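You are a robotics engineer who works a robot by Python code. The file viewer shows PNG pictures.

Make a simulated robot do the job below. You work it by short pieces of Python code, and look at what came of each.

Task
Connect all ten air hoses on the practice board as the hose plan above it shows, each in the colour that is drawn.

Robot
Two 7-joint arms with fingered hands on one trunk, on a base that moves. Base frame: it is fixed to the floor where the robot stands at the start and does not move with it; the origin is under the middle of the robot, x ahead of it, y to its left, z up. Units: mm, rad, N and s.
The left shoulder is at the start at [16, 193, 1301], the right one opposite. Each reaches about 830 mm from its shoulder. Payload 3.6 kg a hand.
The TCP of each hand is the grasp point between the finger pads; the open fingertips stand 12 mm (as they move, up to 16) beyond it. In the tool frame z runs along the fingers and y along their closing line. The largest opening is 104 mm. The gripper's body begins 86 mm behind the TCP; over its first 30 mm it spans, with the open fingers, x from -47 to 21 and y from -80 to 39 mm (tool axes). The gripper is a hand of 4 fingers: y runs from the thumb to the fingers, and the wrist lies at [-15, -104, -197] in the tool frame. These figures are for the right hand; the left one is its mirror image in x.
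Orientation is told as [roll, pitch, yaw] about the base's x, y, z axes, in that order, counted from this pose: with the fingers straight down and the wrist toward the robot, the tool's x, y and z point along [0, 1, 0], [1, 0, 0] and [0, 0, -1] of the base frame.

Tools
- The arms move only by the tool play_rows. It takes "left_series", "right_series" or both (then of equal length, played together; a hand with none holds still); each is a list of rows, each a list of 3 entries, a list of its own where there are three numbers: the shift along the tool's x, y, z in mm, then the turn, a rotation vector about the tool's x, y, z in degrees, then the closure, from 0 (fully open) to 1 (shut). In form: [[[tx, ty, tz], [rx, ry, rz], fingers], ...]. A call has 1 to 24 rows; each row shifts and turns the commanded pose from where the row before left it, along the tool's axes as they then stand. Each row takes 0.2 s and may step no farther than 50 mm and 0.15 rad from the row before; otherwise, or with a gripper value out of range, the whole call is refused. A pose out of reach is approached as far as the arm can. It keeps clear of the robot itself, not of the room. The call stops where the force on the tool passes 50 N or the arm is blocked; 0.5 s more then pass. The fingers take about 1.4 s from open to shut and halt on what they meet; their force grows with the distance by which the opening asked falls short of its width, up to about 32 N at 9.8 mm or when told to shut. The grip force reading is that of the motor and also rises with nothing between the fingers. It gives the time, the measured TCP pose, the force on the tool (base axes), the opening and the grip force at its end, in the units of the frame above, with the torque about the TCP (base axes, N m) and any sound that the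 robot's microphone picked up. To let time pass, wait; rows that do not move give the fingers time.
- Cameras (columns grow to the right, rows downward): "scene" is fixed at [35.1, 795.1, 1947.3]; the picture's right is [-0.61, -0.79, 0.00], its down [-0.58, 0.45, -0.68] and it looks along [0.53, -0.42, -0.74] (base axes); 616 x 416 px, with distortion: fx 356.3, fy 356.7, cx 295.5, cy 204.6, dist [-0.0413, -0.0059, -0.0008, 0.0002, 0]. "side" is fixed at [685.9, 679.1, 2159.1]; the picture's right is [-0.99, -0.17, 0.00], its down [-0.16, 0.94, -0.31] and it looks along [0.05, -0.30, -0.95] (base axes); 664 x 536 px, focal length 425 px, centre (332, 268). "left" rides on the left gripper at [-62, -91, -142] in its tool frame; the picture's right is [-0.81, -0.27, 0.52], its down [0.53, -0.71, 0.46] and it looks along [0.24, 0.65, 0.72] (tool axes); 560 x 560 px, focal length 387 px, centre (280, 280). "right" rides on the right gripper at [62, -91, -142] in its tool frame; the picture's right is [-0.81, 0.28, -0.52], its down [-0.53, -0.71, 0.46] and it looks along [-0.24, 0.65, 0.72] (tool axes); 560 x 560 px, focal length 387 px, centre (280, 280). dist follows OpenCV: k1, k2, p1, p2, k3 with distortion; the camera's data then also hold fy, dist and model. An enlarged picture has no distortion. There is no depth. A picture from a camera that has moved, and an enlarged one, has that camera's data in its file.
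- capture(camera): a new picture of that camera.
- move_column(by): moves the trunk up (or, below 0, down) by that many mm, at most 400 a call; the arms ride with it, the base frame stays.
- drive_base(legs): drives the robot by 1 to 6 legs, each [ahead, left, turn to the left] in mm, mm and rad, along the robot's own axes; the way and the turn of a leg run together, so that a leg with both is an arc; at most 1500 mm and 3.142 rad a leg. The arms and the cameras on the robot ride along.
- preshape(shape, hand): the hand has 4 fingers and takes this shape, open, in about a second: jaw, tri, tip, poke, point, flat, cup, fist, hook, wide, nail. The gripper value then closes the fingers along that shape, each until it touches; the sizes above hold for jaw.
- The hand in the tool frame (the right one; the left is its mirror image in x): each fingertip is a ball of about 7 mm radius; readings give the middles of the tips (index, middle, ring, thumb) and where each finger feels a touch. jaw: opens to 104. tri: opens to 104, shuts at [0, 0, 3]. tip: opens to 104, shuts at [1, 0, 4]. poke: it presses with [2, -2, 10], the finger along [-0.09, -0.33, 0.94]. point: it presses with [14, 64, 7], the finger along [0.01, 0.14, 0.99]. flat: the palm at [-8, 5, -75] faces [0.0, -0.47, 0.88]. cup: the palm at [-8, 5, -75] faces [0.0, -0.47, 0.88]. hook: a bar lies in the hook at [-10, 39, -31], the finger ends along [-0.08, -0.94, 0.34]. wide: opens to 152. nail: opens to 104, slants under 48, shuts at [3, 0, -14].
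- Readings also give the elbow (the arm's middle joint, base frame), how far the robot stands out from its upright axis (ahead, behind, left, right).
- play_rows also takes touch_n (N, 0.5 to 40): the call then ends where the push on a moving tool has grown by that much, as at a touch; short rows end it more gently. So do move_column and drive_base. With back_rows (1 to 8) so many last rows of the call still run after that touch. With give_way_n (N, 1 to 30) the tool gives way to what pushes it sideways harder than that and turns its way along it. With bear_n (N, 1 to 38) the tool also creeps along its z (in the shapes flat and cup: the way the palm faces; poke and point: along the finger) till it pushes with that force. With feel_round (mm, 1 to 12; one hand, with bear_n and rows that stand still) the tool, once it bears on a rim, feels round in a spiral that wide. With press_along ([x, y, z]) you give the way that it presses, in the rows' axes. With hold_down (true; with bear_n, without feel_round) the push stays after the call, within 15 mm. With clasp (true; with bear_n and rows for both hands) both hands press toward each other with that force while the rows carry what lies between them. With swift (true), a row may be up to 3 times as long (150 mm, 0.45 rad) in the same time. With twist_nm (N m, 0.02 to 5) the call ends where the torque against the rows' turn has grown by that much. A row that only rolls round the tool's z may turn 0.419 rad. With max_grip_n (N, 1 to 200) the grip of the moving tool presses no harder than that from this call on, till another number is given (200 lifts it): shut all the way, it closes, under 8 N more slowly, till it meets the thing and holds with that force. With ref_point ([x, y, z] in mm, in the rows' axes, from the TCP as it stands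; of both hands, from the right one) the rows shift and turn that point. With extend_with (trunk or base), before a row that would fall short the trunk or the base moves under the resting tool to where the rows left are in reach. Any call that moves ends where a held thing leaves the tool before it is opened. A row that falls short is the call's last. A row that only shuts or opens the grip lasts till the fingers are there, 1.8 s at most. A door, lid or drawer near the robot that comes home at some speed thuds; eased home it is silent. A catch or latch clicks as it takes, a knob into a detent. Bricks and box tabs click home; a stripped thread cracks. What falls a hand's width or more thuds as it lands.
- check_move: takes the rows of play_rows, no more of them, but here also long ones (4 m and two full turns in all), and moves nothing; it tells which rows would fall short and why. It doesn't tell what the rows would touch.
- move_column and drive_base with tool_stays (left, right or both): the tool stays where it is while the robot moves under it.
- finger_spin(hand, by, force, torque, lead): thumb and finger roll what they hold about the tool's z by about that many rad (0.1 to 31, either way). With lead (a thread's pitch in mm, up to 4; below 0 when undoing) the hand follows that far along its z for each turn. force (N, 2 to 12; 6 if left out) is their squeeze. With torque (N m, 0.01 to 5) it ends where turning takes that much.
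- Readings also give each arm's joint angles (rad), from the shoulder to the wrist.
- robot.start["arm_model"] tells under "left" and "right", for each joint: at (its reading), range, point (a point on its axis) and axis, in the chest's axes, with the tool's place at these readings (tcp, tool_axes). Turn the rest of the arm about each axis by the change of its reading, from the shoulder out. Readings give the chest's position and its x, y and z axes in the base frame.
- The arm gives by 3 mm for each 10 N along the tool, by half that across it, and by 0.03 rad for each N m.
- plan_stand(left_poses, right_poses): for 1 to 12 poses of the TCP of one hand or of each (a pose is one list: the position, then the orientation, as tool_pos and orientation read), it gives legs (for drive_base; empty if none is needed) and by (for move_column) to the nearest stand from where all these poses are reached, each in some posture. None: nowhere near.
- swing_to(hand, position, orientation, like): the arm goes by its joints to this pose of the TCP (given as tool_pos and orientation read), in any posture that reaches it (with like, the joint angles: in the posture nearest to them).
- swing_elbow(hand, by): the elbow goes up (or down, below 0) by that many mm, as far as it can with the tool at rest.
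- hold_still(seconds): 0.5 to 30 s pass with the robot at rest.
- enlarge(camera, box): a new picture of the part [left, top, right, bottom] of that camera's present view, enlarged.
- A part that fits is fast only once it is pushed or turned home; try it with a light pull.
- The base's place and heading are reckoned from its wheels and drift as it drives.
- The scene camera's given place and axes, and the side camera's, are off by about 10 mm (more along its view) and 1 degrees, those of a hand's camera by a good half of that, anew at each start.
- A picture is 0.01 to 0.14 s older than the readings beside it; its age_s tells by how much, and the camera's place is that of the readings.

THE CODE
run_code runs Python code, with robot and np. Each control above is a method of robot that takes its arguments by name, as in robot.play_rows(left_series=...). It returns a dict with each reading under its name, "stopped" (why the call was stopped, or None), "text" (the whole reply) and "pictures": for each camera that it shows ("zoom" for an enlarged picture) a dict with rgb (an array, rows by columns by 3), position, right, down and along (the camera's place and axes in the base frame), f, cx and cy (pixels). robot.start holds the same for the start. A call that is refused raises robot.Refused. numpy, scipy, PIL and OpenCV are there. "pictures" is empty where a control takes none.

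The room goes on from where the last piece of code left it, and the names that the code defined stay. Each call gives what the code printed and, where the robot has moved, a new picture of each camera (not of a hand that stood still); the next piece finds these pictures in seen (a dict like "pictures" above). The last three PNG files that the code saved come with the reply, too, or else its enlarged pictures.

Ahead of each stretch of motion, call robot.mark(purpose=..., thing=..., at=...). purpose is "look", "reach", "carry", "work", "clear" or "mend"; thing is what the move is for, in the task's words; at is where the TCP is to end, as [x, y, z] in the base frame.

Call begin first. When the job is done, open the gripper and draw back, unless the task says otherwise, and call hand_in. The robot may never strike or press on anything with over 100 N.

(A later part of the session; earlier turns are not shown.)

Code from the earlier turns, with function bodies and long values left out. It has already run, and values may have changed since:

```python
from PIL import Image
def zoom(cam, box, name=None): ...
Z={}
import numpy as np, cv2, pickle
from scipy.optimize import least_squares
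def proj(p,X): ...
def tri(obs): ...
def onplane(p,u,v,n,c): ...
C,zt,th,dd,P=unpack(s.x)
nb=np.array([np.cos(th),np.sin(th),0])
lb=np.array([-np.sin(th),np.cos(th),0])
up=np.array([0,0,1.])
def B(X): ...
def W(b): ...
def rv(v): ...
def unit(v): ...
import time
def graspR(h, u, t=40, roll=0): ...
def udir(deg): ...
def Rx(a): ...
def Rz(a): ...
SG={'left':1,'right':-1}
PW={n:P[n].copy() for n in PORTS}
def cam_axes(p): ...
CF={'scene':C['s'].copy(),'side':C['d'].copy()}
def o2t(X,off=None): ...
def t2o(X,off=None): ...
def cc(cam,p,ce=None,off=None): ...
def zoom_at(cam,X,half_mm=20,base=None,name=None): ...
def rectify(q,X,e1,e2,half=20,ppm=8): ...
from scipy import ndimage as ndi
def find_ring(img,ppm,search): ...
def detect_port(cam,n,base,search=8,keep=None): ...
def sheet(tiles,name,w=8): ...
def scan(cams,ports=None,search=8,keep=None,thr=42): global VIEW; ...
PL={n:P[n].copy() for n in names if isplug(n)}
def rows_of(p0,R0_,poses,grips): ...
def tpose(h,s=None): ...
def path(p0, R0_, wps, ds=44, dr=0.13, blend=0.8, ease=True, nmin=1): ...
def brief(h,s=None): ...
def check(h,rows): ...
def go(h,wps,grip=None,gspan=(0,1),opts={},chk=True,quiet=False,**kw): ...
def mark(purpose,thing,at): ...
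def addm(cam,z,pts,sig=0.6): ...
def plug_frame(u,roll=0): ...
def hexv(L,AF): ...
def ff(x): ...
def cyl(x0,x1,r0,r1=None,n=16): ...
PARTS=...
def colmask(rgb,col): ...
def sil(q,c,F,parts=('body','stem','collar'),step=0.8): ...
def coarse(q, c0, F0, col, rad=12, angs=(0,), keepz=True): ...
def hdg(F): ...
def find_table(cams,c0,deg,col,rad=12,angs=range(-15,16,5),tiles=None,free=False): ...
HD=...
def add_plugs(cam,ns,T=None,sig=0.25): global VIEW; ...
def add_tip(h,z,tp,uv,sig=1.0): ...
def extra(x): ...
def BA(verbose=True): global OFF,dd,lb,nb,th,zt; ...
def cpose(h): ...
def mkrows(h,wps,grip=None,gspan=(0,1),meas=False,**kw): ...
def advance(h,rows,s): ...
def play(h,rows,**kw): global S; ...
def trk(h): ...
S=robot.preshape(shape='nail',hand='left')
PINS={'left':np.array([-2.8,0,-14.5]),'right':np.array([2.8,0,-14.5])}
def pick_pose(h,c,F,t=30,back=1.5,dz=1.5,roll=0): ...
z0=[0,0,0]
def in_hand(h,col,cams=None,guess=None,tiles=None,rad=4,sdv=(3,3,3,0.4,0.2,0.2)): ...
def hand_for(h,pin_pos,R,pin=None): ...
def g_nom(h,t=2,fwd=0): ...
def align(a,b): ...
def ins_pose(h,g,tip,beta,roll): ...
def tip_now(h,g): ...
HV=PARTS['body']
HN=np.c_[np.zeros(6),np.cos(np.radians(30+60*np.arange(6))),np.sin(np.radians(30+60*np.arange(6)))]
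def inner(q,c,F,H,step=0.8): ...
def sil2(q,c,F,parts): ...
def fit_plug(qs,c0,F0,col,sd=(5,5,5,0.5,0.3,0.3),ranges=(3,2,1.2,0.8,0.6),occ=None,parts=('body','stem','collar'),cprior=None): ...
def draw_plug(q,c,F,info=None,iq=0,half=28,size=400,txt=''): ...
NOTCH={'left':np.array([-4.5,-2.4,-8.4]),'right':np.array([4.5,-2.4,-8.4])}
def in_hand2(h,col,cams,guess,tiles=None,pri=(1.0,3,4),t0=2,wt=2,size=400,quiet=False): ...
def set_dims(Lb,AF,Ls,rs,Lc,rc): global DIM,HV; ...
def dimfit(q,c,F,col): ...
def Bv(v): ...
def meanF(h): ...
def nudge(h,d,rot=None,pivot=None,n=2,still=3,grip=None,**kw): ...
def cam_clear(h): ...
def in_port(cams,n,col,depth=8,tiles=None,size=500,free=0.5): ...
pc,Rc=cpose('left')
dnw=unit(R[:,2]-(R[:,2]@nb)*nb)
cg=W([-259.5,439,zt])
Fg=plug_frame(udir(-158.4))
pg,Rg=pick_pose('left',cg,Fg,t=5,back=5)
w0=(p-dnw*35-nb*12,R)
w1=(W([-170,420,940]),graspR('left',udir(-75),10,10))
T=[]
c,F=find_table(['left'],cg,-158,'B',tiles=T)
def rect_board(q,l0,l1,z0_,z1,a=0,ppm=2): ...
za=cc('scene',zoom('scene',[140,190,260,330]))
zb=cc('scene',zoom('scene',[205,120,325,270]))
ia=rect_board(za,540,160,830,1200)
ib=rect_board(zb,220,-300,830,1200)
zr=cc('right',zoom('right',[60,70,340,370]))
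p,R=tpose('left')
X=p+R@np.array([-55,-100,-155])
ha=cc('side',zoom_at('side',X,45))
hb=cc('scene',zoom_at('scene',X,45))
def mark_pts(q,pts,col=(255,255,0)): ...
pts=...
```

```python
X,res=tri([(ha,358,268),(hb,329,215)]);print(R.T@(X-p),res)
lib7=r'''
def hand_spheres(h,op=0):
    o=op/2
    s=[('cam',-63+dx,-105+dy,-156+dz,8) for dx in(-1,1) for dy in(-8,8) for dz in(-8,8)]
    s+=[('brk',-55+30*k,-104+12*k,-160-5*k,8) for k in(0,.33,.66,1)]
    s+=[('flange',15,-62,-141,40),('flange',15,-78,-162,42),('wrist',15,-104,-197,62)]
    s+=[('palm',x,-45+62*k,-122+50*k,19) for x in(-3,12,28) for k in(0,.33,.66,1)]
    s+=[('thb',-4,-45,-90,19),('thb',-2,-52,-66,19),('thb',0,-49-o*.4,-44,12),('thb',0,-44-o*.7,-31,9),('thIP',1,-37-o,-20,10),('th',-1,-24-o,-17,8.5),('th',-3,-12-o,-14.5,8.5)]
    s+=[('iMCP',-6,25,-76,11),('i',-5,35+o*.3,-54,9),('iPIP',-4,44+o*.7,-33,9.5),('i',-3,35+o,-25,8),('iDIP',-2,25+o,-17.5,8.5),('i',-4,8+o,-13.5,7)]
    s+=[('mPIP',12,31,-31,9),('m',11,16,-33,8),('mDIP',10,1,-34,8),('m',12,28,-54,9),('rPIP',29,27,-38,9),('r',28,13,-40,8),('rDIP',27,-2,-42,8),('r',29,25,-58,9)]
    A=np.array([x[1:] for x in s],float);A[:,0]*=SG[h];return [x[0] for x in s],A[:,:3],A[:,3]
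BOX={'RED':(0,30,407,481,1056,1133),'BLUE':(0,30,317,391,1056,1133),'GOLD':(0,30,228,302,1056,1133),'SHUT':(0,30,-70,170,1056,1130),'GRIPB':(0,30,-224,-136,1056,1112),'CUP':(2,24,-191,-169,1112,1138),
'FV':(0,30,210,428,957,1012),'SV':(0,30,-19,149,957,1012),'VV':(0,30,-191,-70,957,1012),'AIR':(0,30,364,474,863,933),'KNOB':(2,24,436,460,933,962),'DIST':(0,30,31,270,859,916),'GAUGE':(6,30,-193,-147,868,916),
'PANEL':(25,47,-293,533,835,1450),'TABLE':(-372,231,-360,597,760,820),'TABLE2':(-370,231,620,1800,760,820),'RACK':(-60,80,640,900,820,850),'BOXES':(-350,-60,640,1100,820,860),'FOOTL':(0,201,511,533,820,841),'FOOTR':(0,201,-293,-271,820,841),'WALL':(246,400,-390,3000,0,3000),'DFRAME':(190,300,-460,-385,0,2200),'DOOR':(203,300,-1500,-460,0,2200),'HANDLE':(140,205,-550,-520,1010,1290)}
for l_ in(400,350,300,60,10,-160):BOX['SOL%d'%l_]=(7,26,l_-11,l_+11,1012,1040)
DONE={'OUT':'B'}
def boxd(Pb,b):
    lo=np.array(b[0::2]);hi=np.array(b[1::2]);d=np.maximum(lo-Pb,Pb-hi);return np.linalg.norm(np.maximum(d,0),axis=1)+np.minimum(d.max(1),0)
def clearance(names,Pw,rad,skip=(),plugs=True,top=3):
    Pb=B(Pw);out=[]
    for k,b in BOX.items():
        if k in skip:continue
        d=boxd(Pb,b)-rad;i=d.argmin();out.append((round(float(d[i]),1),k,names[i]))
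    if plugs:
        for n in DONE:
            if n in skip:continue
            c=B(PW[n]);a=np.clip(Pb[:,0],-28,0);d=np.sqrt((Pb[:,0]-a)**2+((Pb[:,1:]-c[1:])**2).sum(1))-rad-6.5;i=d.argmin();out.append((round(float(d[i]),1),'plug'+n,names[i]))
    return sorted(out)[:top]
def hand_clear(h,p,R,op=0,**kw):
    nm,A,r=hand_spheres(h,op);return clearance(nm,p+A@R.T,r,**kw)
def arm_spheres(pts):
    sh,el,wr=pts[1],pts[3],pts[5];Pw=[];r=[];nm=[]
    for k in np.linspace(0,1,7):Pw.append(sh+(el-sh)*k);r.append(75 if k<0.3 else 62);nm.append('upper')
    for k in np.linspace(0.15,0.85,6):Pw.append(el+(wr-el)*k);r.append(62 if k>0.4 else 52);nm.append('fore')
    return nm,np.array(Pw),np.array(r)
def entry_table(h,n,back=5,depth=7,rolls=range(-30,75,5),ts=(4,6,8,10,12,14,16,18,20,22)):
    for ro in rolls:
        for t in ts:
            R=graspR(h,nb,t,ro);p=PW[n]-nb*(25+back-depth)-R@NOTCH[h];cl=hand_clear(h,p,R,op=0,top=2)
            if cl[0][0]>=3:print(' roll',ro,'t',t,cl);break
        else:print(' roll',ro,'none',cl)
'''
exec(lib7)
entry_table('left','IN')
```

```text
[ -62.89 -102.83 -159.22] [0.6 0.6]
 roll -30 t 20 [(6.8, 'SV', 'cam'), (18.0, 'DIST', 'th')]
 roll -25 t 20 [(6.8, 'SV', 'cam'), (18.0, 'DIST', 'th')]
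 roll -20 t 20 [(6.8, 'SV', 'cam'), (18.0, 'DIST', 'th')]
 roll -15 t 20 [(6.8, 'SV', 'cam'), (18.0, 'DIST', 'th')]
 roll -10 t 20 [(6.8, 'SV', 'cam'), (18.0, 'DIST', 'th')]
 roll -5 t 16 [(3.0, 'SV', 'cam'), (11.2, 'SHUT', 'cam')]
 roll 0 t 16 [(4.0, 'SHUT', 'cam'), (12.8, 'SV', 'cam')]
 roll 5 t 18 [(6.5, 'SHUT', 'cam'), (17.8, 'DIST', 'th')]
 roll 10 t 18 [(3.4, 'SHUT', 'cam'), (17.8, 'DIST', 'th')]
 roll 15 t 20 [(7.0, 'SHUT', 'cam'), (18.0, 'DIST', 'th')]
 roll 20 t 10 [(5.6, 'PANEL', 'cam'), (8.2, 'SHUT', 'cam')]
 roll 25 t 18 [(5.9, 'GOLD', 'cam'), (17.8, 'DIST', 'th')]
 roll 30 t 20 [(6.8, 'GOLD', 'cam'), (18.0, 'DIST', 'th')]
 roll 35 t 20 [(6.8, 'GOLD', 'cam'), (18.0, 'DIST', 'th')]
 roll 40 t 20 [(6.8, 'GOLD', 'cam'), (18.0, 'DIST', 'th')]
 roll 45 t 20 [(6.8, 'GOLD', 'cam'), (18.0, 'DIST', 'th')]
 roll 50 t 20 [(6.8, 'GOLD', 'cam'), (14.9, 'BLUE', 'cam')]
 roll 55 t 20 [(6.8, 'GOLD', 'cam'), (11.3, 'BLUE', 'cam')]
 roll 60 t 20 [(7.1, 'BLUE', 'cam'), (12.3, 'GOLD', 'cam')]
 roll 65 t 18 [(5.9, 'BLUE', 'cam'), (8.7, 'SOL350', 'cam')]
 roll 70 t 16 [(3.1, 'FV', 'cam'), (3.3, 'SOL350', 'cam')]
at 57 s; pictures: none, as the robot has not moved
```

```python
def pinch_rel(h,c,F):
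    p,R=tpose(h);return F.T@(p+R@PINS[h]-c)
def descend(h,c,F,t=5,back=5,grip=0.77,roll=0):
    pg,Rg=pick_pose(h,c,F,t=t,back=back,roll=roll)
    go(h,[(pg+up*14,Rg)],grip=grip,ds=25,quiet=True);print('hover: pinch rel plug',pinch_rel(h,c,F))
    go(h,[(pg+up*9,Rg),(pg+up*2.5,Rg)],ds=6,ease=False,blend=0,meas=True,quiet=True,chk=False);print('low: pinch rel plug',pinch_rel(h,c,F),S[h+'_contact_force'],S['stopped'])
def grab(h,c,F,grip=0.77,lift=24,gf=5):
    p,R=tpose(h);dn=(R.T@-up).round(4).tolist()
    play(h,[[z0,z0,grip]]*3,bear_n=3,press_along=dn);print('pressed: pinch rel plug',pinch_rel(h,c,F),meanF(h),S.get(h+'_touch'))
    play(h,[[z0,z0,1.0]]*2,bear_n=3,press_along=dn,max_grip_n=gf);print('shut: pinch rel plug',pinch_rel(h,c,F),'w',S[h+'_grip_width'],'gf',S[h+'_gripper_force'],S[h+'_fingertips'][0],S[h+'_fingertips'][3])
def lift(h,dz=24,gf=14):
    p,R=cpose(h);go(h,[(p+up*dz,R)],ds=8,ease=False,quiet=True,chk=False,opts=dict(max_grip_n=gf));brief(h)
descend('left',c,F)
grab('left',c,F)
mark('carry','blue air hose plug to DISTRIBUTOR IN',PW['IN']-nb*25)
lift('left')
T=[];g=in_hand2('left','B',['left','scene'],g_nom('left',2,5),tiles=T,wt=0.7,pri=(1.5,6,6));sheet(T,'a.png')
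```

```text
hover: pinch rel plug [-5.16  0.16 13.41]
low: pinch rel plug [-4.77  1.11  6.02] [-0.2, -0.1, -0.1] None
pressed: pinch rel plug [-5.65 -0.8   2.18] [-0.27  0.2  -0.08] [[-3.5, 17.7, -7.1], None, None, None]
shut: pinch rel plug [-5.8  -0.66  1.88] w 8.8 gf 5.0 [-3.9, 10.2, -14.7] [-3.4, -13.1, -16.0]
left t 62.5 tcp [-255.48  439.52  835.8 ] F(a,l,z) [-0.14  0.48  0.2 ] w 5.8 gf 14.1 tips [-4.0, 8.9, -13.8] [-2.0, -11.8, -14.4] q [ 0.54  1.03 -0.91  1.79  1.5  -0.81 -0.85] el [-488.  694. 1135.] stopped: None
   | left_touch: [[-3.0, 3.9, -10.5], -, -, [-2.9, -6.7, -11.7]] | left joints allow a turn about the tool's z of: [2.793, -2.793]
in hand: c [ -6.99  -3.11 -11.99] tip [-31.93  -4.09 -10.56] tilt 3.3 yaw -2.3 | tip world [-286.04  433.18  848.97] hdg -163.0 pitch 1.5 inl 198/373
at 63 s; pictures: scene, left, side, a.png
```

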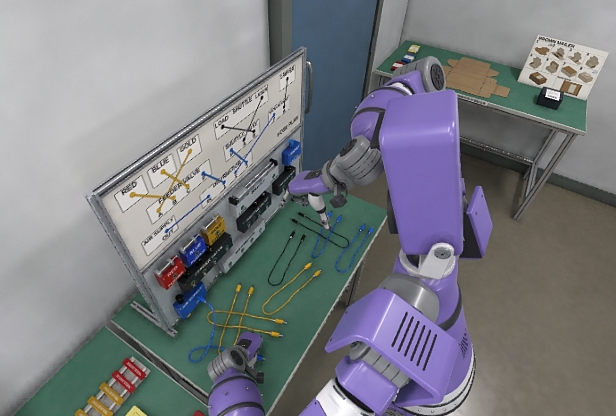

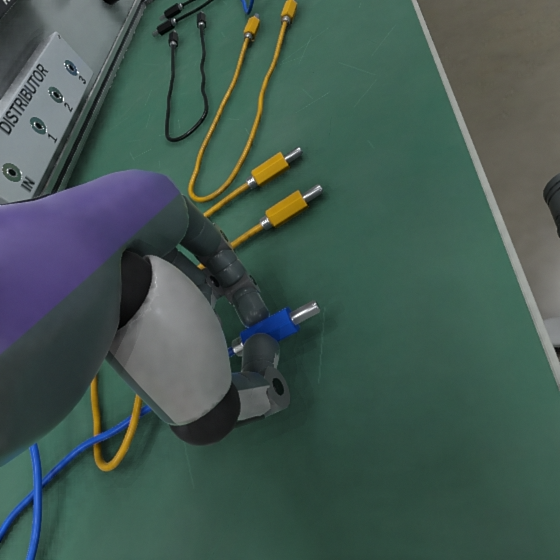

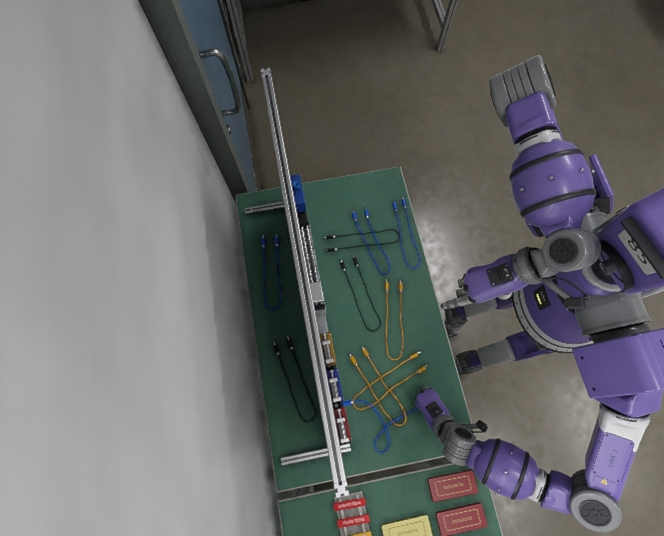

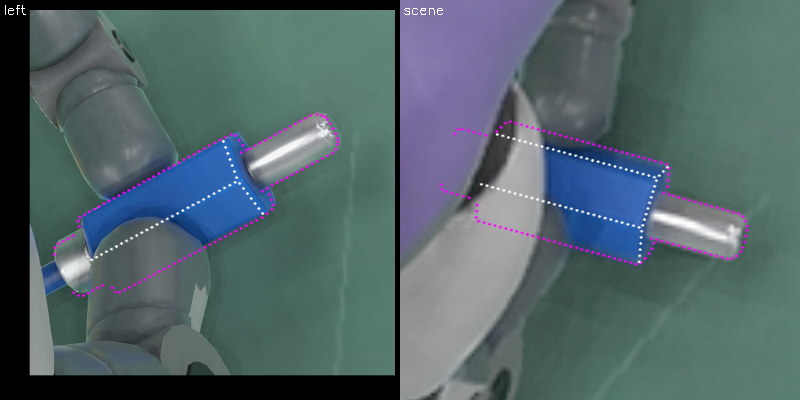

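```python
T=[];g=in_hand2('left','B',['left','side','scene'],g,tiles=T,wt=0.3,pri=(3,6,6))
g1=in_hand2('left','B',['left'],g,tiles=T,wt=0.3,pri=(3,6,6));sheet(T,'a.png')
```

```text
in hand: c [ -6.94  -3.12 -11.78] tip [-31.89  -4.24 -10.66] tilt 2.6 yaw -2.6 | tip world [-286.05  433.34  849.07] hdg -163.3 pitch 2.2 inl 189/574
in hand: c [-6.8 -1.6 -9.9] tip [-31.67  -2.03  -7.42] tilt 5.7 yaw -1.0 | tip world [-285.36  431.24  845.82] hdg -161.8 pitch -1.0 inl 120/174
at 63 s; pictures: a.png
```

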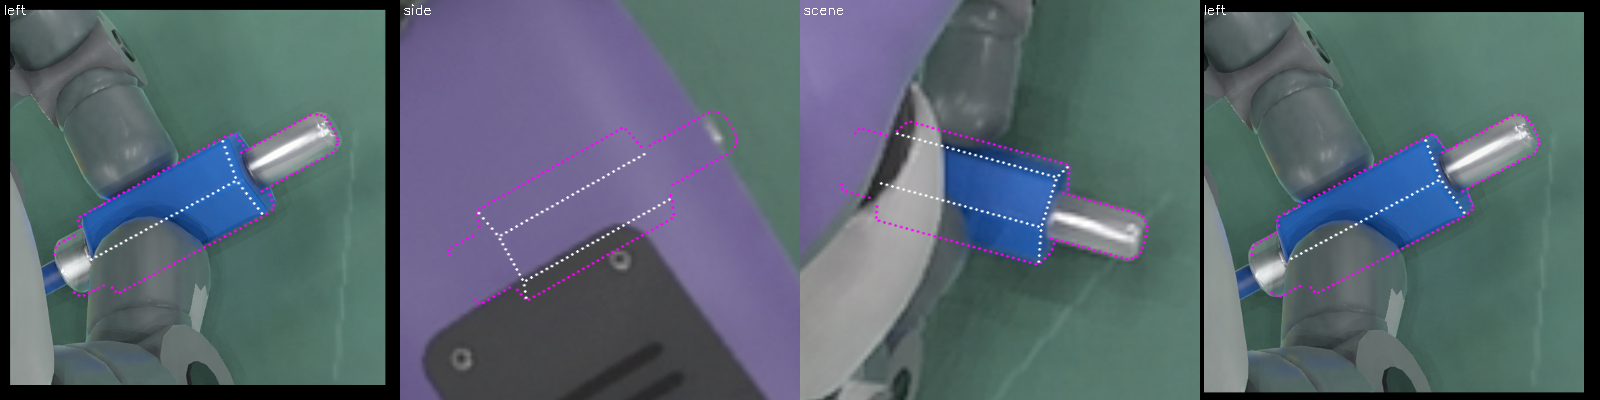

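```python
def ins_pose2(h,g,tip,t,roll):
    # hand lean fixed at t; only the plug's yaw in the hand is taken out
    R=graspR(h,nb,t,roll);yaw=np.arcsin(g[1][1,0]);R=R@Rz(yaw*SG[h])
    return np.array(tip)-R@(g[0]+25*g[1][:,0]),R
def gmix(g,g1,k=0.5):
    c=g[0]*k+g1[0]*(1-k);u=unit(g[1][:,0]*k+g1[1][:,0]*(1-k));return (c,align(g1[1][:,0],u)@g1[1])
g=gmix(g,g1)
w1=hand_for('left',W([-245,415,895]),graspR('left',udir(-140),8,0))
w2=hand_for('left',W([-170,320,915]),graspR('left',udir(-72),10,10))
w3=ins_pose2('left',g,PW['IN']-nb*20,10,21)
print(hdg(w3[1]@g[1]),hand_clear('left',*w3))
rows,seq=mkrows('left',[w1,w2,w3],ds=40,dr=0.135);print(min(hand_clear('left',*s_)[0] for s_ in seq[3:]))
go('left',[w1,w2,w3],ds=40,dr=0.135);trk('left')
T=[];g1=in_hand2('left','B',['left'],g,tiles=T,wt=0.3,pri=(3,6,6));g2=in_hand2('left','B',['left','side'],g,tiles=T,wt=0.3,pri=(3,6,6));sheet(T,'a.png')
zc=zoom('left',[230,220,410,400],'b.png');print(B(PW['IN']))
```

```text
2.103357851225696 [(13.5, 'SHUT', 'cam'), (13.9, 'GOLD', 'cam'), (26.1, 'PANEL', 'cam')]
(13.5, 'SHUT', 'cam')
left t 67.9 tcp [-49.88 235.72 863.6 ] F(a,l,z) [ 0.09 -0.89 -0.2 ] w 5.1 gf 13.7 tips [-3.4, 9.4, -13.2] [-2.0, -11.8, -14.4] q [ 0.98 -0.15 -0.73  0.87  0.11 -1.66  2.31] el [-332.  369. 1101.] stopped: None
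   | left_touch: [[-0.5, 3.7, -10.0], -, -, [-2.5, -6.7, -9.7]] | left joints allow a turn about the tool's z of: [3.491, -0.349]
   rows 23 err [ 0.2 -0.8 -4. ] [ 0.01  0.1  -0.15]
   meas-cmd [-0.06 -0.84 -3.95] [ 0.    0.1  -0.15]
in hand: c [-5.61  1.54 -3.24] tip [-29.99   2.21   2.26] tilt 12.7 yaw 1.5 | tip world [-20.03 239.63 865.2 ] hdg 1.9 pitch -3.8 inl 105/173
in hand: c [-8.16  0.51 -4.19] tip [-32.53   1.78   1.25] tilt 12.6 yaw 2.9 | tip world [-17.68 239.81 866.67] hdg 3.3 pitch -4.2 inl 162/344
[  0.   239.72 881.8 ]
at 69 s; pictures: scene, left, side, a.png, b.png
```

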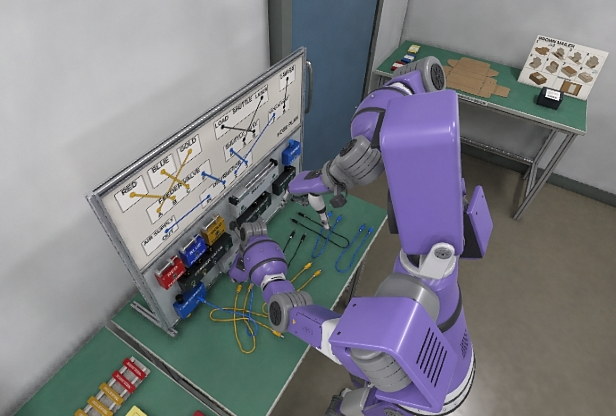

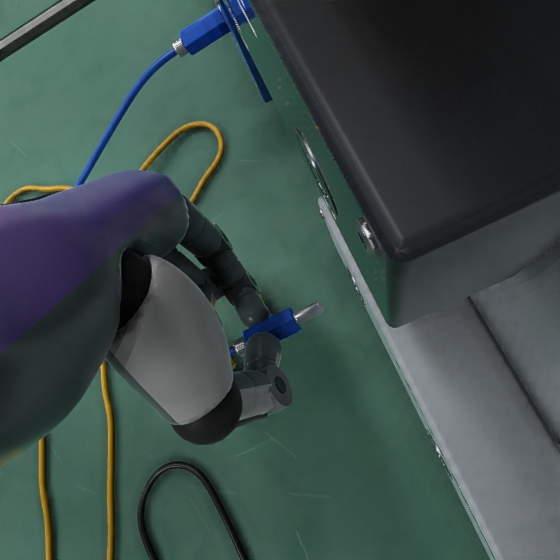

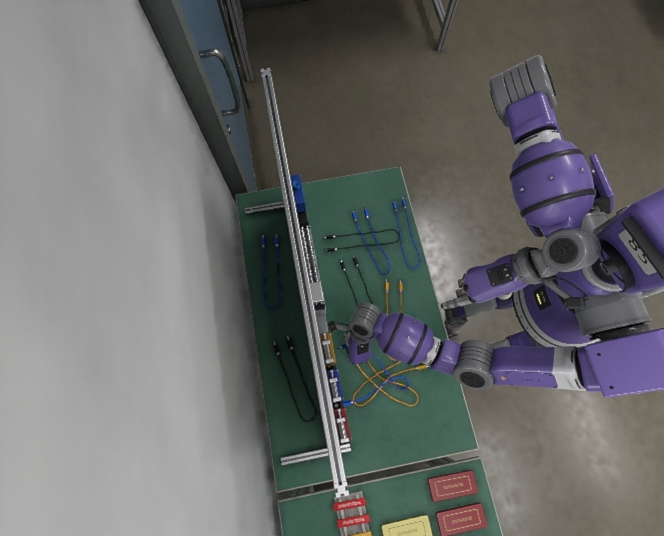

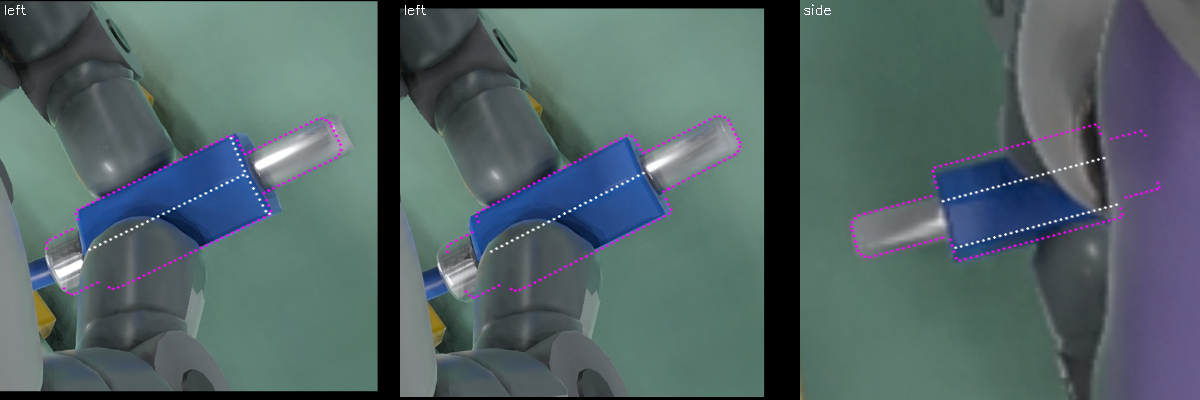

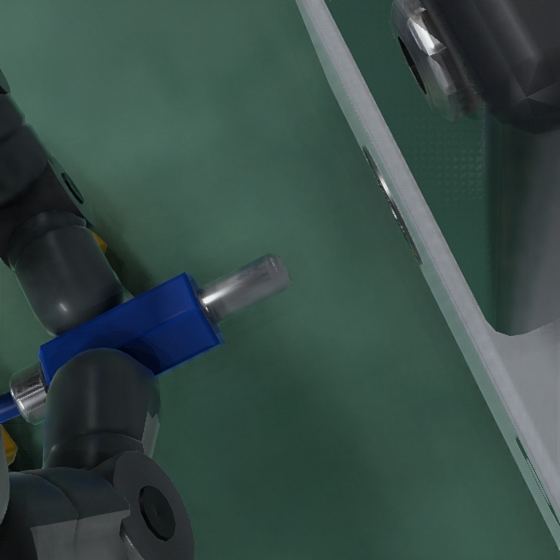

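```python
T=[]
add_plugs('side',['Y3a','Y3b','B1a','B1b','B2a','B2b'],T,sig=0.2)
q=cc('side',zoom_at('side',PW['OUT']-nb*13,30));c_,F_,info=fit_plug([q],PW['OUT']-nb*12.6,plug_frame(nb,0.3),'B',sd=(3,3,0.01,0.5,0.01,0.03),ranges=(2,1.2,0.8));print('OUT plug by side',B(c_)-B(PW['OUT']),info['inl'],info['n']);T.append(draw_plug(q,c_,F_,size=200))
vw,views=BA();print(CF)
q=cc('side',zoom_at('side',PW['OUT']-nb*13,30));c_,F_,info=fit_plug([q],PW['OUT']-nb*12.6,plug_frame(nb,0.3),'B',sd=(3,3,0.01,0.5,0.01,0.03),ranges=(2,1.2,0.8));print('OUT plug by side',B(c_)-B(PW['OUT']),info['inl'],info['n'])
q=cc('left',zc);X=onplane(q,393,205.5,up,PW['IN'][2]);print('IN seen at',B(X)-B(PW['IN']))
sheet(T,'a.png')
zs=zoom('side',[335,325,455,445],'b.png')
```

```text
side Y3a [ 0.29 -0.03 -2.6 ] 0.87 97/124 True
side Y3b [-0.01 -0.46 -2.53] 0.87 109/123 True
side B1a [-0.14 -0.26 -2.01] 0.86 95/118 True
side B1b [-0.   -0.45 -1.68] 0.86 94/116 True
side B2a [-0.51 -1.39 -2.29] 0.78 99/116 True
side B2b [-0.46 -0.56 -1.55] 0.73 94/116 True
OUT plug by side [-12.7    0.27   0.08] 75 129
CE {'left': array([  4.55,   2.03, -10.6 ,  -0.3 ,  -0.3 ,   0.4 ]), 'right': array([-2.69, -2.75, 10.7 ,  0.26, -0.57,  0.11])} sd [0.42 0.45 0.48 0.06 0.08 0.11 0.79 0.65 0.69 0.09 0.08 0.11]
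th,dd,zt 0.3489 851.2 826.0 D3 [  0.    59.71 881.76] OFF [-0.69 -4.29 -8.4 ]
rms [0.05, 0.047, 0.089] max 0.19 view sd [0.3  0.38 0.3  0.42 0.45 0.37] extra [ 0.95  0.81 -1.25 -0.36 -1.42]
{'scene': array([  0.6 , -11.18, -21.36,  -1.17,  -0.07,  -0.3 ]), 'side': array([-1.29,  1.45, -2.27, -0.21, -0.31, -0.59])}
OUT plug by side [-12.98   0.12   0.04] 77 129
IN seen at [ 0.6  -2.04  0.  ]
at 69 s; pictures: a.png, b.png
```

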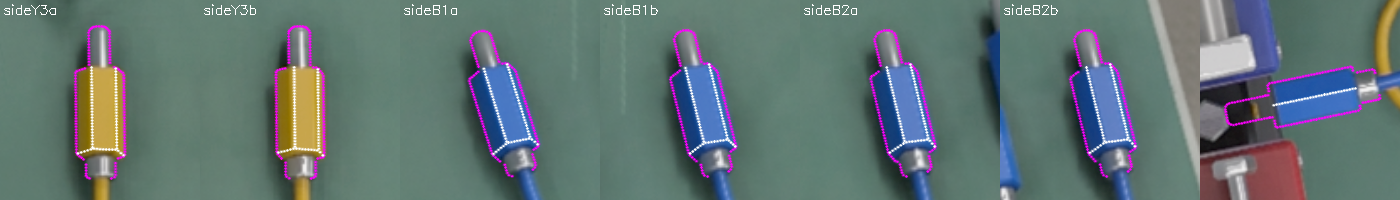

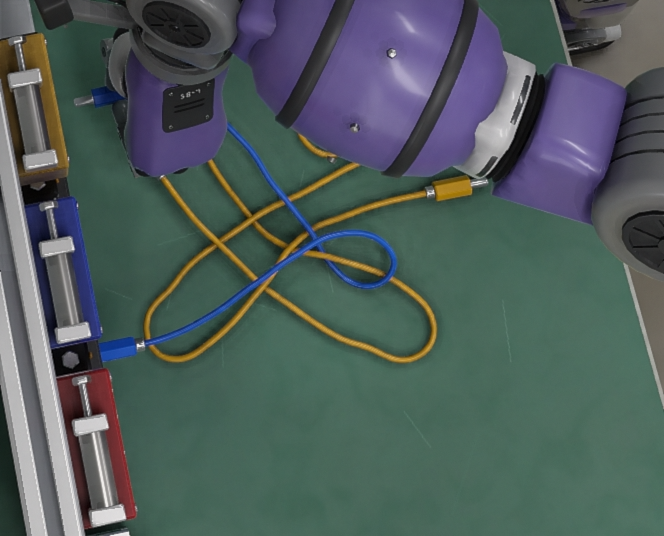

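```python
lib8=r'''
def occ_hand(h,q,extra=0.6):
    p,R=tpose(h);tp=np.array(S[h+'_fingertips']);sg=SG[h]
    op=max(0,-tp[3][1]-12)
    caps=[(tp[3],np.array([1*sg,-37-op,-20]),8.5+extra),(np.array([-2*sg,-52,-66]),np.array([-4*sg,-45,-90]),20),(np.array([0,-49,-44]),np.array([-2*sg,-52,-66]),14)]
    C_=[]
    for a,b,r in caps:
        for k in np.linspace(0,1,6):
            X=p+R@(a+(b-a)*k);d=(X-q['position'])@q['along'];C_.append((proj(q,X),r*q['f']/d))
    def f(Xw,uv):
        m=np.zeros(len(uv),bool)
        for c,r in C_:m|=np.linalg.norm(uv-c,axis=1)<r
        return m
    return f
ALLP=('body','stem','collar','inner')
def in_hand3(h,col,cams=None,tiles=None,size=500,fwds=(2,5,8),ts=(0,10),zsd=2.5,verbose=True,guess=None):
    p,R=tpose(h);cams=cams or [h];m=np.array([-3.5*SG[h],-2.0,-10]);sg=-SG[h]
    Xc=p+R@(m+[sg*9,0,0]);qs=[cc(cam,zoom_at(cam,Xc,30)) for cam in cams];occ=[occ_hand(h,q) if cam==h else None for q,cam in zip(qs,cams)]
    def cp(c,F):
        ct=R.T@(c-p);u=R.T@F[:,0];k=ct+u*((m-ct)@u)
        return np.array([(k[1]-m[1])/2,(k[2]-m[2])/zsd,np.degrees(np.arcsin(u[1]))/6,(np.degrees(np.arctan2(u[2],sg*u[0]))-5)/8])
    cand=[]
    starts=[]
    for t in ts:
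        for fw_ in fwds:
            u=np.array([sg*np.cos(np.radians(t)),0,np.sin(np.radians(t))]);dn=np.array([-sg*u[2],0,abs(u[0])]);starts.append((m+fw_*u,np.stack([u,np.cross(-dn,u),-dn],1)))
    if guess is not None:starts=[guess]+starts[:0]
    for c0,F0 in starts:
        c,F,info=fit_plug(qs[:1],p+R@c0,R@F0,col,sd=(5,5,5,0.3,0.3,0.3),ranges=(3,2,1.2),cprior=lambda c,F:5*cp(c,F),occ=occ)
        cand.append((info['inl'],c,F))
    _,c1,F1=max(cand,key=lambda x:x[0]);cand=[]
    for ro in(0,0.25,-0.25,0.52):
        c,F,info=fit_plug(qs,c1,F1@Rx(ro),col,sd=(5,5,5,0.5,0.3,0.3),ranges=(1.8,1.2),cprior=lambda c,F:3*cp(c,F),parts=ALLP,occ=occ)
        c,F,info=fit_plug(qs,c,F,col,sd=(5,5,5,0.5,0.3,0.3),ranges=(1,0.7,0.5,0.4),cprior=lambda c,F:0.7*cp(c,F),parts=ALLP,occ=occ)
        cand.append((np.exp(-(info['r']/0.5)**2).sum(),c,F,info))
    sc,c,F,info=max(cand,key=lambda x:x[0]);g=(R.T@(c-p),R.T@F)
    if verbose:print('in hand',cams,'c',g[0],'tip',g[0]+25*g[1][:,0],'tilt %.1f yaw %.1f'%(np.degrees(np.arctan2(g[1][2,0],abs(g[1][0,0]))),np.degrees(np.arcsin(g[1][1,0]))),'| tip world',B(c+25*F[:,0]),'hdg %.1f pitch %.1f'%(hdg(F),np.degrees(np.arcsin(F[2,0]))),'score %.0f inl %d/%d'%(sc,info['inl'],info['n']))
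    if tiles is not None:tiles+=[draw_plug(q,c,F,txt=cam,size=size) for q,cam in zip(qs,cams)]
    return g
'''
exec(lib8)
T=[];t0=time.time()
g1=in_hand3('left','B',tiles=T);print(time.time()-t0)
q=cc('left',zoom_at('left',PW['OUT']-nb*15,26))
for ro in(0,0.25,-0.25,0.52):
    c_,F_,info=fit_plug([q],PW['OUT']-nb*12.8,plug_frame(nb,ro),'B',sd=(3,3,0.3,0.5,0.005,0.03),ranges=(2,1.2,0.8),parts=('body','collar','inner'))
    c_,F_,info=fit_plug([q],c_,F_,'B',sd=(5,5,5,0.5,0.005,0.03),ranges=(0.8,0.6,0.4),parts=('body','collar','inner'));print(B(c_)-B(PW['OUT']),info['inl'],info['n'])
T.append(draw_plug(q,c_,F_,size=500))
sheet(T,'a.png')
```

```text
in hand ['left'] c [-7.04  0.85 -3.98] tip [-31.5    1.88   1.09] tilt 11.7 yaw 2.3 | tip world [-18.74 239.86 866.63] hdg 3.1 pitch -3.2 score 91 inl 115/174
4.342556715011597
[-11.86  -1.07  -1.36] 117 124
[-11.51   5.9   -6.75] 121 157
[-12.    -2.03  -0.63] 118 123
[-11.86  -1.86  -0.75] 117 123
at 69 s; pictures: a.png
```

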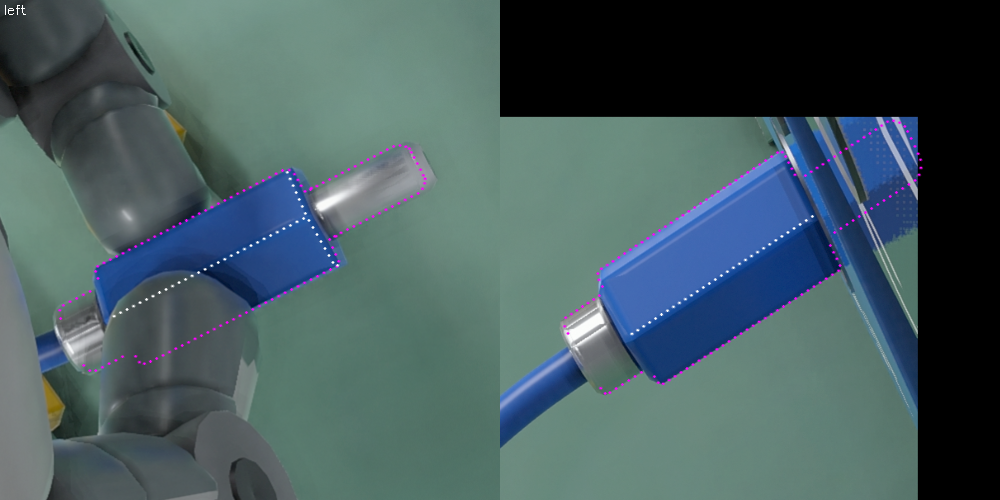

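```python
zz=zoom('left',[226,282,332,388]);im=(255*(zz['rgb']/255.)**0.55).astype(np.uint8);Image.fromarray(cv2.resize(im,None,fx=1.8,fy=1.8,interpolation=cv2.INTER_CUBIC)).save('a.png');print(zz['f'])
zy=zoom_at('side',PL['Y3b'],14);im=(255*(zy['rgb']/255.)**0.6).astype(np.uint8);Image.fromarray(im).save('b.png')
```

```text
2044.7
at 69 s; pictures: a.png, b.png
```

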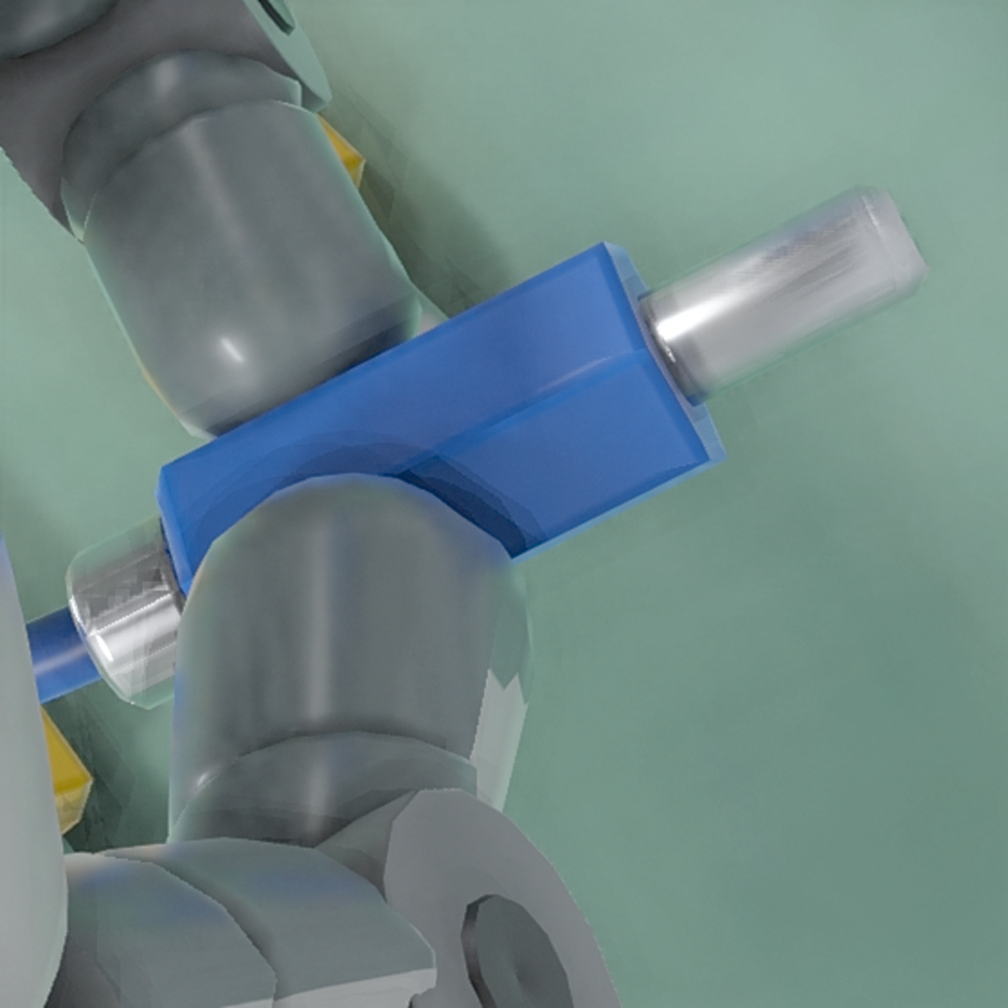

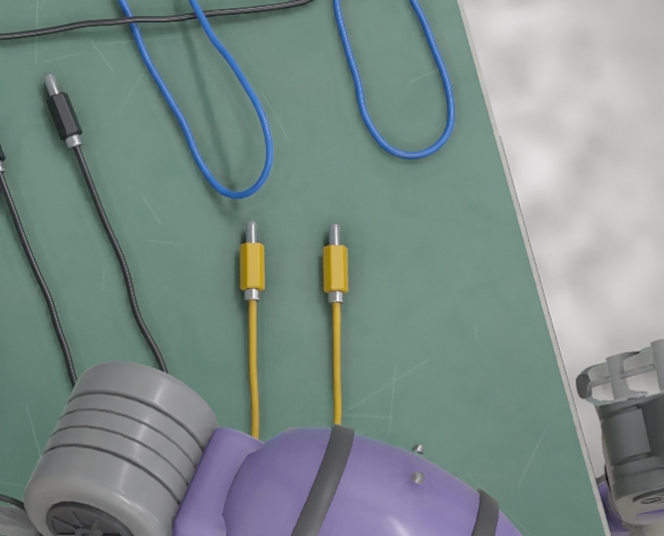

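```python
lib9=r'''
def ring6(x,AF):
    r=AF/np.sqrt(3);a=np.radians(60*np.arange(6));return np.c_[np.full(6,x),r*np.cos(a),r*np.sin(a)]
def set_dims(Lr,AF,Ls,rs,Lc,rc,ch=1.0):
    global HV,DIM
    DIM=(Lr,AF,Ls,rs,Lc,rc)
    HV=np.r_[ring6(12,AF),ring6(-Lr+ch,AF)]
    PARTS.update(body=np.r_[HV,ring6(-Lr,AF-1.8*ch)],stem=np.r_[cyl(12,12+Ls-0.9,rs),cyl(12+Ls,12+Ls,rs-0.7)[:16]],collar=np.r_[cyl(-Lr-Lc+0.7,-Lr,rc),cyl(-Lr-Lc,-Lr-Lc,rc-0.7)[:16]],hose=cyl(-28,-Lr-Lc,2.1))
def inner(q,c,F,H,step=0.8):
    o=F.T@(q['position']-c);vis=HN@o-6>0;ppm=q['f']/((c-q['position'])@q['along']);E=[]
    for i in range(6):
        j=(i+1)%6
        if vis[i] and vis[j] and min(HN[i]@unit(o),HN[j]@unit(o))>0.15:E.append((HV[j],HV[6+j]))
        if vis[i] and o[0]-12>0.06*np.linalg.norm(o):E.append((HV[i],HV[j]))
    out=[]
    for A_,B_ in E:
        ua,ub=proj(q,c+F@A_),proj(q,c+F@B_);d=ub-ua;L=np.linalg.norm(d);n=np.array([d[1],-d[0]])/L;m=max(1,int(L/ppm/step))
        for t in (np.arange(m)+.5)/m:out.append((A_+(B_-A_)*t,n,'inner'))
    return out
def fit_plug(qs,c0,F0,col,sd=(5,5,5,0.5,0.3,0.3),ranges=(3,2,1.2,0.8,0.6),occ=None,parts=('body','stem','collar'),cprior=None):
    x=np.zeros(6);sd=np.array(sd,float)
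    def po(x):return c0+F0@x[:3],F0@rv([0,x[4],x[5]])@Rx(x[3])
    ims=[]
    for q in qs:
        key='_im'+col
        if key not in q:
            ppm=q['f']/((c0-q['position'])@q['along']);sg=max(0.8,0.11*ppm)
            q[key]=(cv2.GaussianBlur(np.sqrt(q['rgb'].astype(np.float32)),(0,0),sg),cv2.GaussianBlur(colmask(q['rgb'],col),(0,0),sg))
        ims.append(q[key])
    for rg in ranges:
        c,F=po(x);data=[]
        for iq,(q,(f,m)) in enumerate(zip(qs,ims)):
            sm,ppm,_=sil2(q,c,F,parts);V=np.array([s[0] for s in sm]);N=np.array([s[1] for s in sm]);body=np.array([s[2]=='body' for s in sm]);inn=np.array([s[2]=='inner' for s in sm])
            blur=max(0.35,1.6/ppm);ex=int((blur+1.3)/0.05);nt=int(rg/0.05)
            uv=proj(q,c+V@F.T);ta=np.arange(-nt-ex,nt+ex+1)*0.05;G=uv[:,None,:]+N[:,None,:]*ta[None,:,None]*ppm-0.5
            pr=np.stack([ndi.map_coordinates(f[...,i],[G[...,1],G[...,0]],order=1,mode='nearest') for i in range(3)],-1)
            pm=ndi.map_coordinates(m,[G[...,1],G[...,0]],order=1,mode='nearest')
            g=np.linalg.norm(np.gradient(pr,ta,axis=1),axis=-1);gm=-np.gradient(pm,ta,axis=1)
            gb=g*np.clip(ndi.maximum_filter1d(gm,11,axis=1),0,1);gi=g*(ndi.minimum_filter1d(pm,15,axis=1)>0.7)
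            outer=np.roll(ndi.maximum_filter1d(g,25,axis=1),-int(blur/0.05)-13,axis=1);go_=np.minimum(g,4+0.1*g)/(1+(outer/1.2)**2)*1.3
            sl=slice(ex,len(ta)-ex);tt=ta[sl]
            sc=np.where(body[:,None],gb,np.where(inn[:,None],gi,go_))[:,sl]*np.exp(-0.5*(tt/(rg*0.9))**2)
            k=sc.argmax(1);best=sc.max(1);ok=(k>0)&(k<len(tt)-1)&(best>0.7)
            h_,w_=m.shape;ok&=(uv[:,0]>2)&(uv[:,1]>2)&(uv[:,0]<w_-2)&(uv[:,1]<h_-2)
            if occ is not None and occ[iq] is not None:ok&=~occ[iq](c+V@F.T,uv)
            wt=np.where(np.abs(N@unit(proj(q,c+F[:,0])-proj(q,c)))>0.7,1.6,1.0)
            data.append((q,V[ok],N[ok],uv[ok]+N[ok]*tt[k[ok],None]*ppm,ppm,len(ok),wt[ok]))
        wts=np.concatenate([d[6] for d in data])
        def res(x):
            c,F=po(x);r=[(((proj(d[0],c+d[1]@F.T)-d[3])*d[2]).sum(1))/d[4]/0.25 for d in data]
            r=np.concatenate(r);r=np.sign(r)*np.sqrt(np.log1p((r/(rg*1.2))**2))*(rg*1.2)
            return np.r_[r*wts,x/sd,[] if cprior is None else cprior(c,F)]
        s=least_squares(res,x,x_scale=[1,1,1,.1,.1,.1]);x=s.x
    c,F=po(x);n=sum(len(d[1]) for d in data);r=s.fun[:n]/wts
    return c,F,dict(inl=int((np.abs(r)<0.6).sum()),n=sum(d[5] for d in data),data=data,x=x,r=r,w=wts)
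'''
exec(lib9)
set_dims(13,11.85,13,2.97,6,4.15)
def dimfit(q,c,F,col,zs=0.02):
    c,F,info=fit_plug([q],c,F,col,sd=(5,5,zs,0.1,0.002,0.3),ranges=(2,1.2,0.8))
    c,F,info=fit_plug([q],c,F,col,sd=(5,5,zs,0.1,0.002,0.3),ranges=(1.0,),parts=ALLP)
    _,V,N,T_,ppm=info['data'][0][:5];Lr,AF,Ls,rs,Lc,rc=DIM
    def res(x):
        V2=V.copy();stem=V[:,0]>12.01;col_=V[:,0]<-Lr-0.01;body=~stem&~col_
        V2[body,0]=12-(12-V[body,0])*(12+x[0])/(12+Lr);V2[body,1:]*=x[1]/AF
        V2[stem,0]=12+(V[stem,0]-12)*x[2]/Ls;V2[stem,1:]*=x[3]/rs
        V2[col_,0]=-x[0]+(V[col_,0]+Lr)*x[4]/Lc;V2[col_,1:]*=x[5]/rc
        F2=F@Rz(x[8]);return np.r_[((proj(q,c+F@[x[6],x[7],0]+V2@F2.T)-T_)*N).sum(1)/ppm,(x[:6]-DIM)*0.02]
    s=least_squares(res,[*DIM,0,0,0],loss='cauchy',f_scale=0.1);return s.x[:6],c,F
T=[]
for cam,n in(('scene','Y3a'),('scene','Y3b'),('scene','B1b'),('right','B1a'),('right','B1b'),('side','Y3a'),('side','Y3b'),('side','B2a'),('side','B2b')):
    q=cc(cam,zoom_at(cam,PL[n],30));c_,F_,sc=coarse(q,PL[n],plug_frame(udir(HD[n])),n[0],6,(-4,0,4))
    d,c_,F_=dimfit(q,c_,F_,n[0]);print(cam,n,d,round(d[0]+d[2]+d[4]+12,2),round(sc,2));T.append(draw_plug(q,c_,F_,size=240))
q=cc('left',Z['p1']);c_,F_,sc=coarse(q,PL['B3b'],plug_frame(udir(-158)),'B',6);d,c_,F_=dimfit(q,c_,F_,'B');print('p1',d,d[0]+d[2]+d[4]+12);T.append(draw_plug(q,c_,F_,size=240))
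sheet(T,'a.png',5)
T=[];g1=in_hand3('left','B',tiles=T);g2=in_hand3('left','B',['left','side'],tiles=T,guess=g1);sheet(T,'b.png')
```

```text
scene Y3a [12.22 11.51 13.04  2.96  6.09  4.39] 43.35 0.86
scene Y3b [12.58 11.53 13.07  2.74  6.74  4.01] 44.39 0.85
scene B1b [12.17 11.79 13.05  3.01  6.51  4.33] 43.73 0.74
right B1a [12.38 11.77 13.17  2.95  6.44  4.22] 43.99 0.77
right B1b [12.46 11.75 13.03  2.98  6.95  4.02] 44.44 0.78
side Y3a [12.76 11.78 12.92  2.91  5.67  3.79] 43.35 0.86
side Y3b [12.9  11.8  12.97  2.91  5.59  4.03] 43.46 0.88
side B2a [12.85 11.72 13.03  2.94  6.36  3.96] 44.24 0.77
side B2b [12.63 11.71 13.2   2.93  6.74  4.02] 44.58 0.72
p1 [12.83 11.77 12.99  2.93  6.13  4.14] 43.941753025851106
in hand ['left'] c [-6.6   1.79 -2.71] tip [-31.07   2.68   2.35] tilt 11.7 yaw 2.0 | tip world [-18.97 240.12 865.11] hdg 2.8 pitch -3.0 score 91 inl 109/174
in hand ['left', 'side'] c [-7.54  1.   -3.27] tip [-32.36   0.72  -0.27] tilt 6.9 yaw -0.6 | tip world [-18.09 239.34 868.42] hdg 2.0 pitch 2.4 score 152 inl 212/406
at 69 s; pictures: a.png, b.png
```

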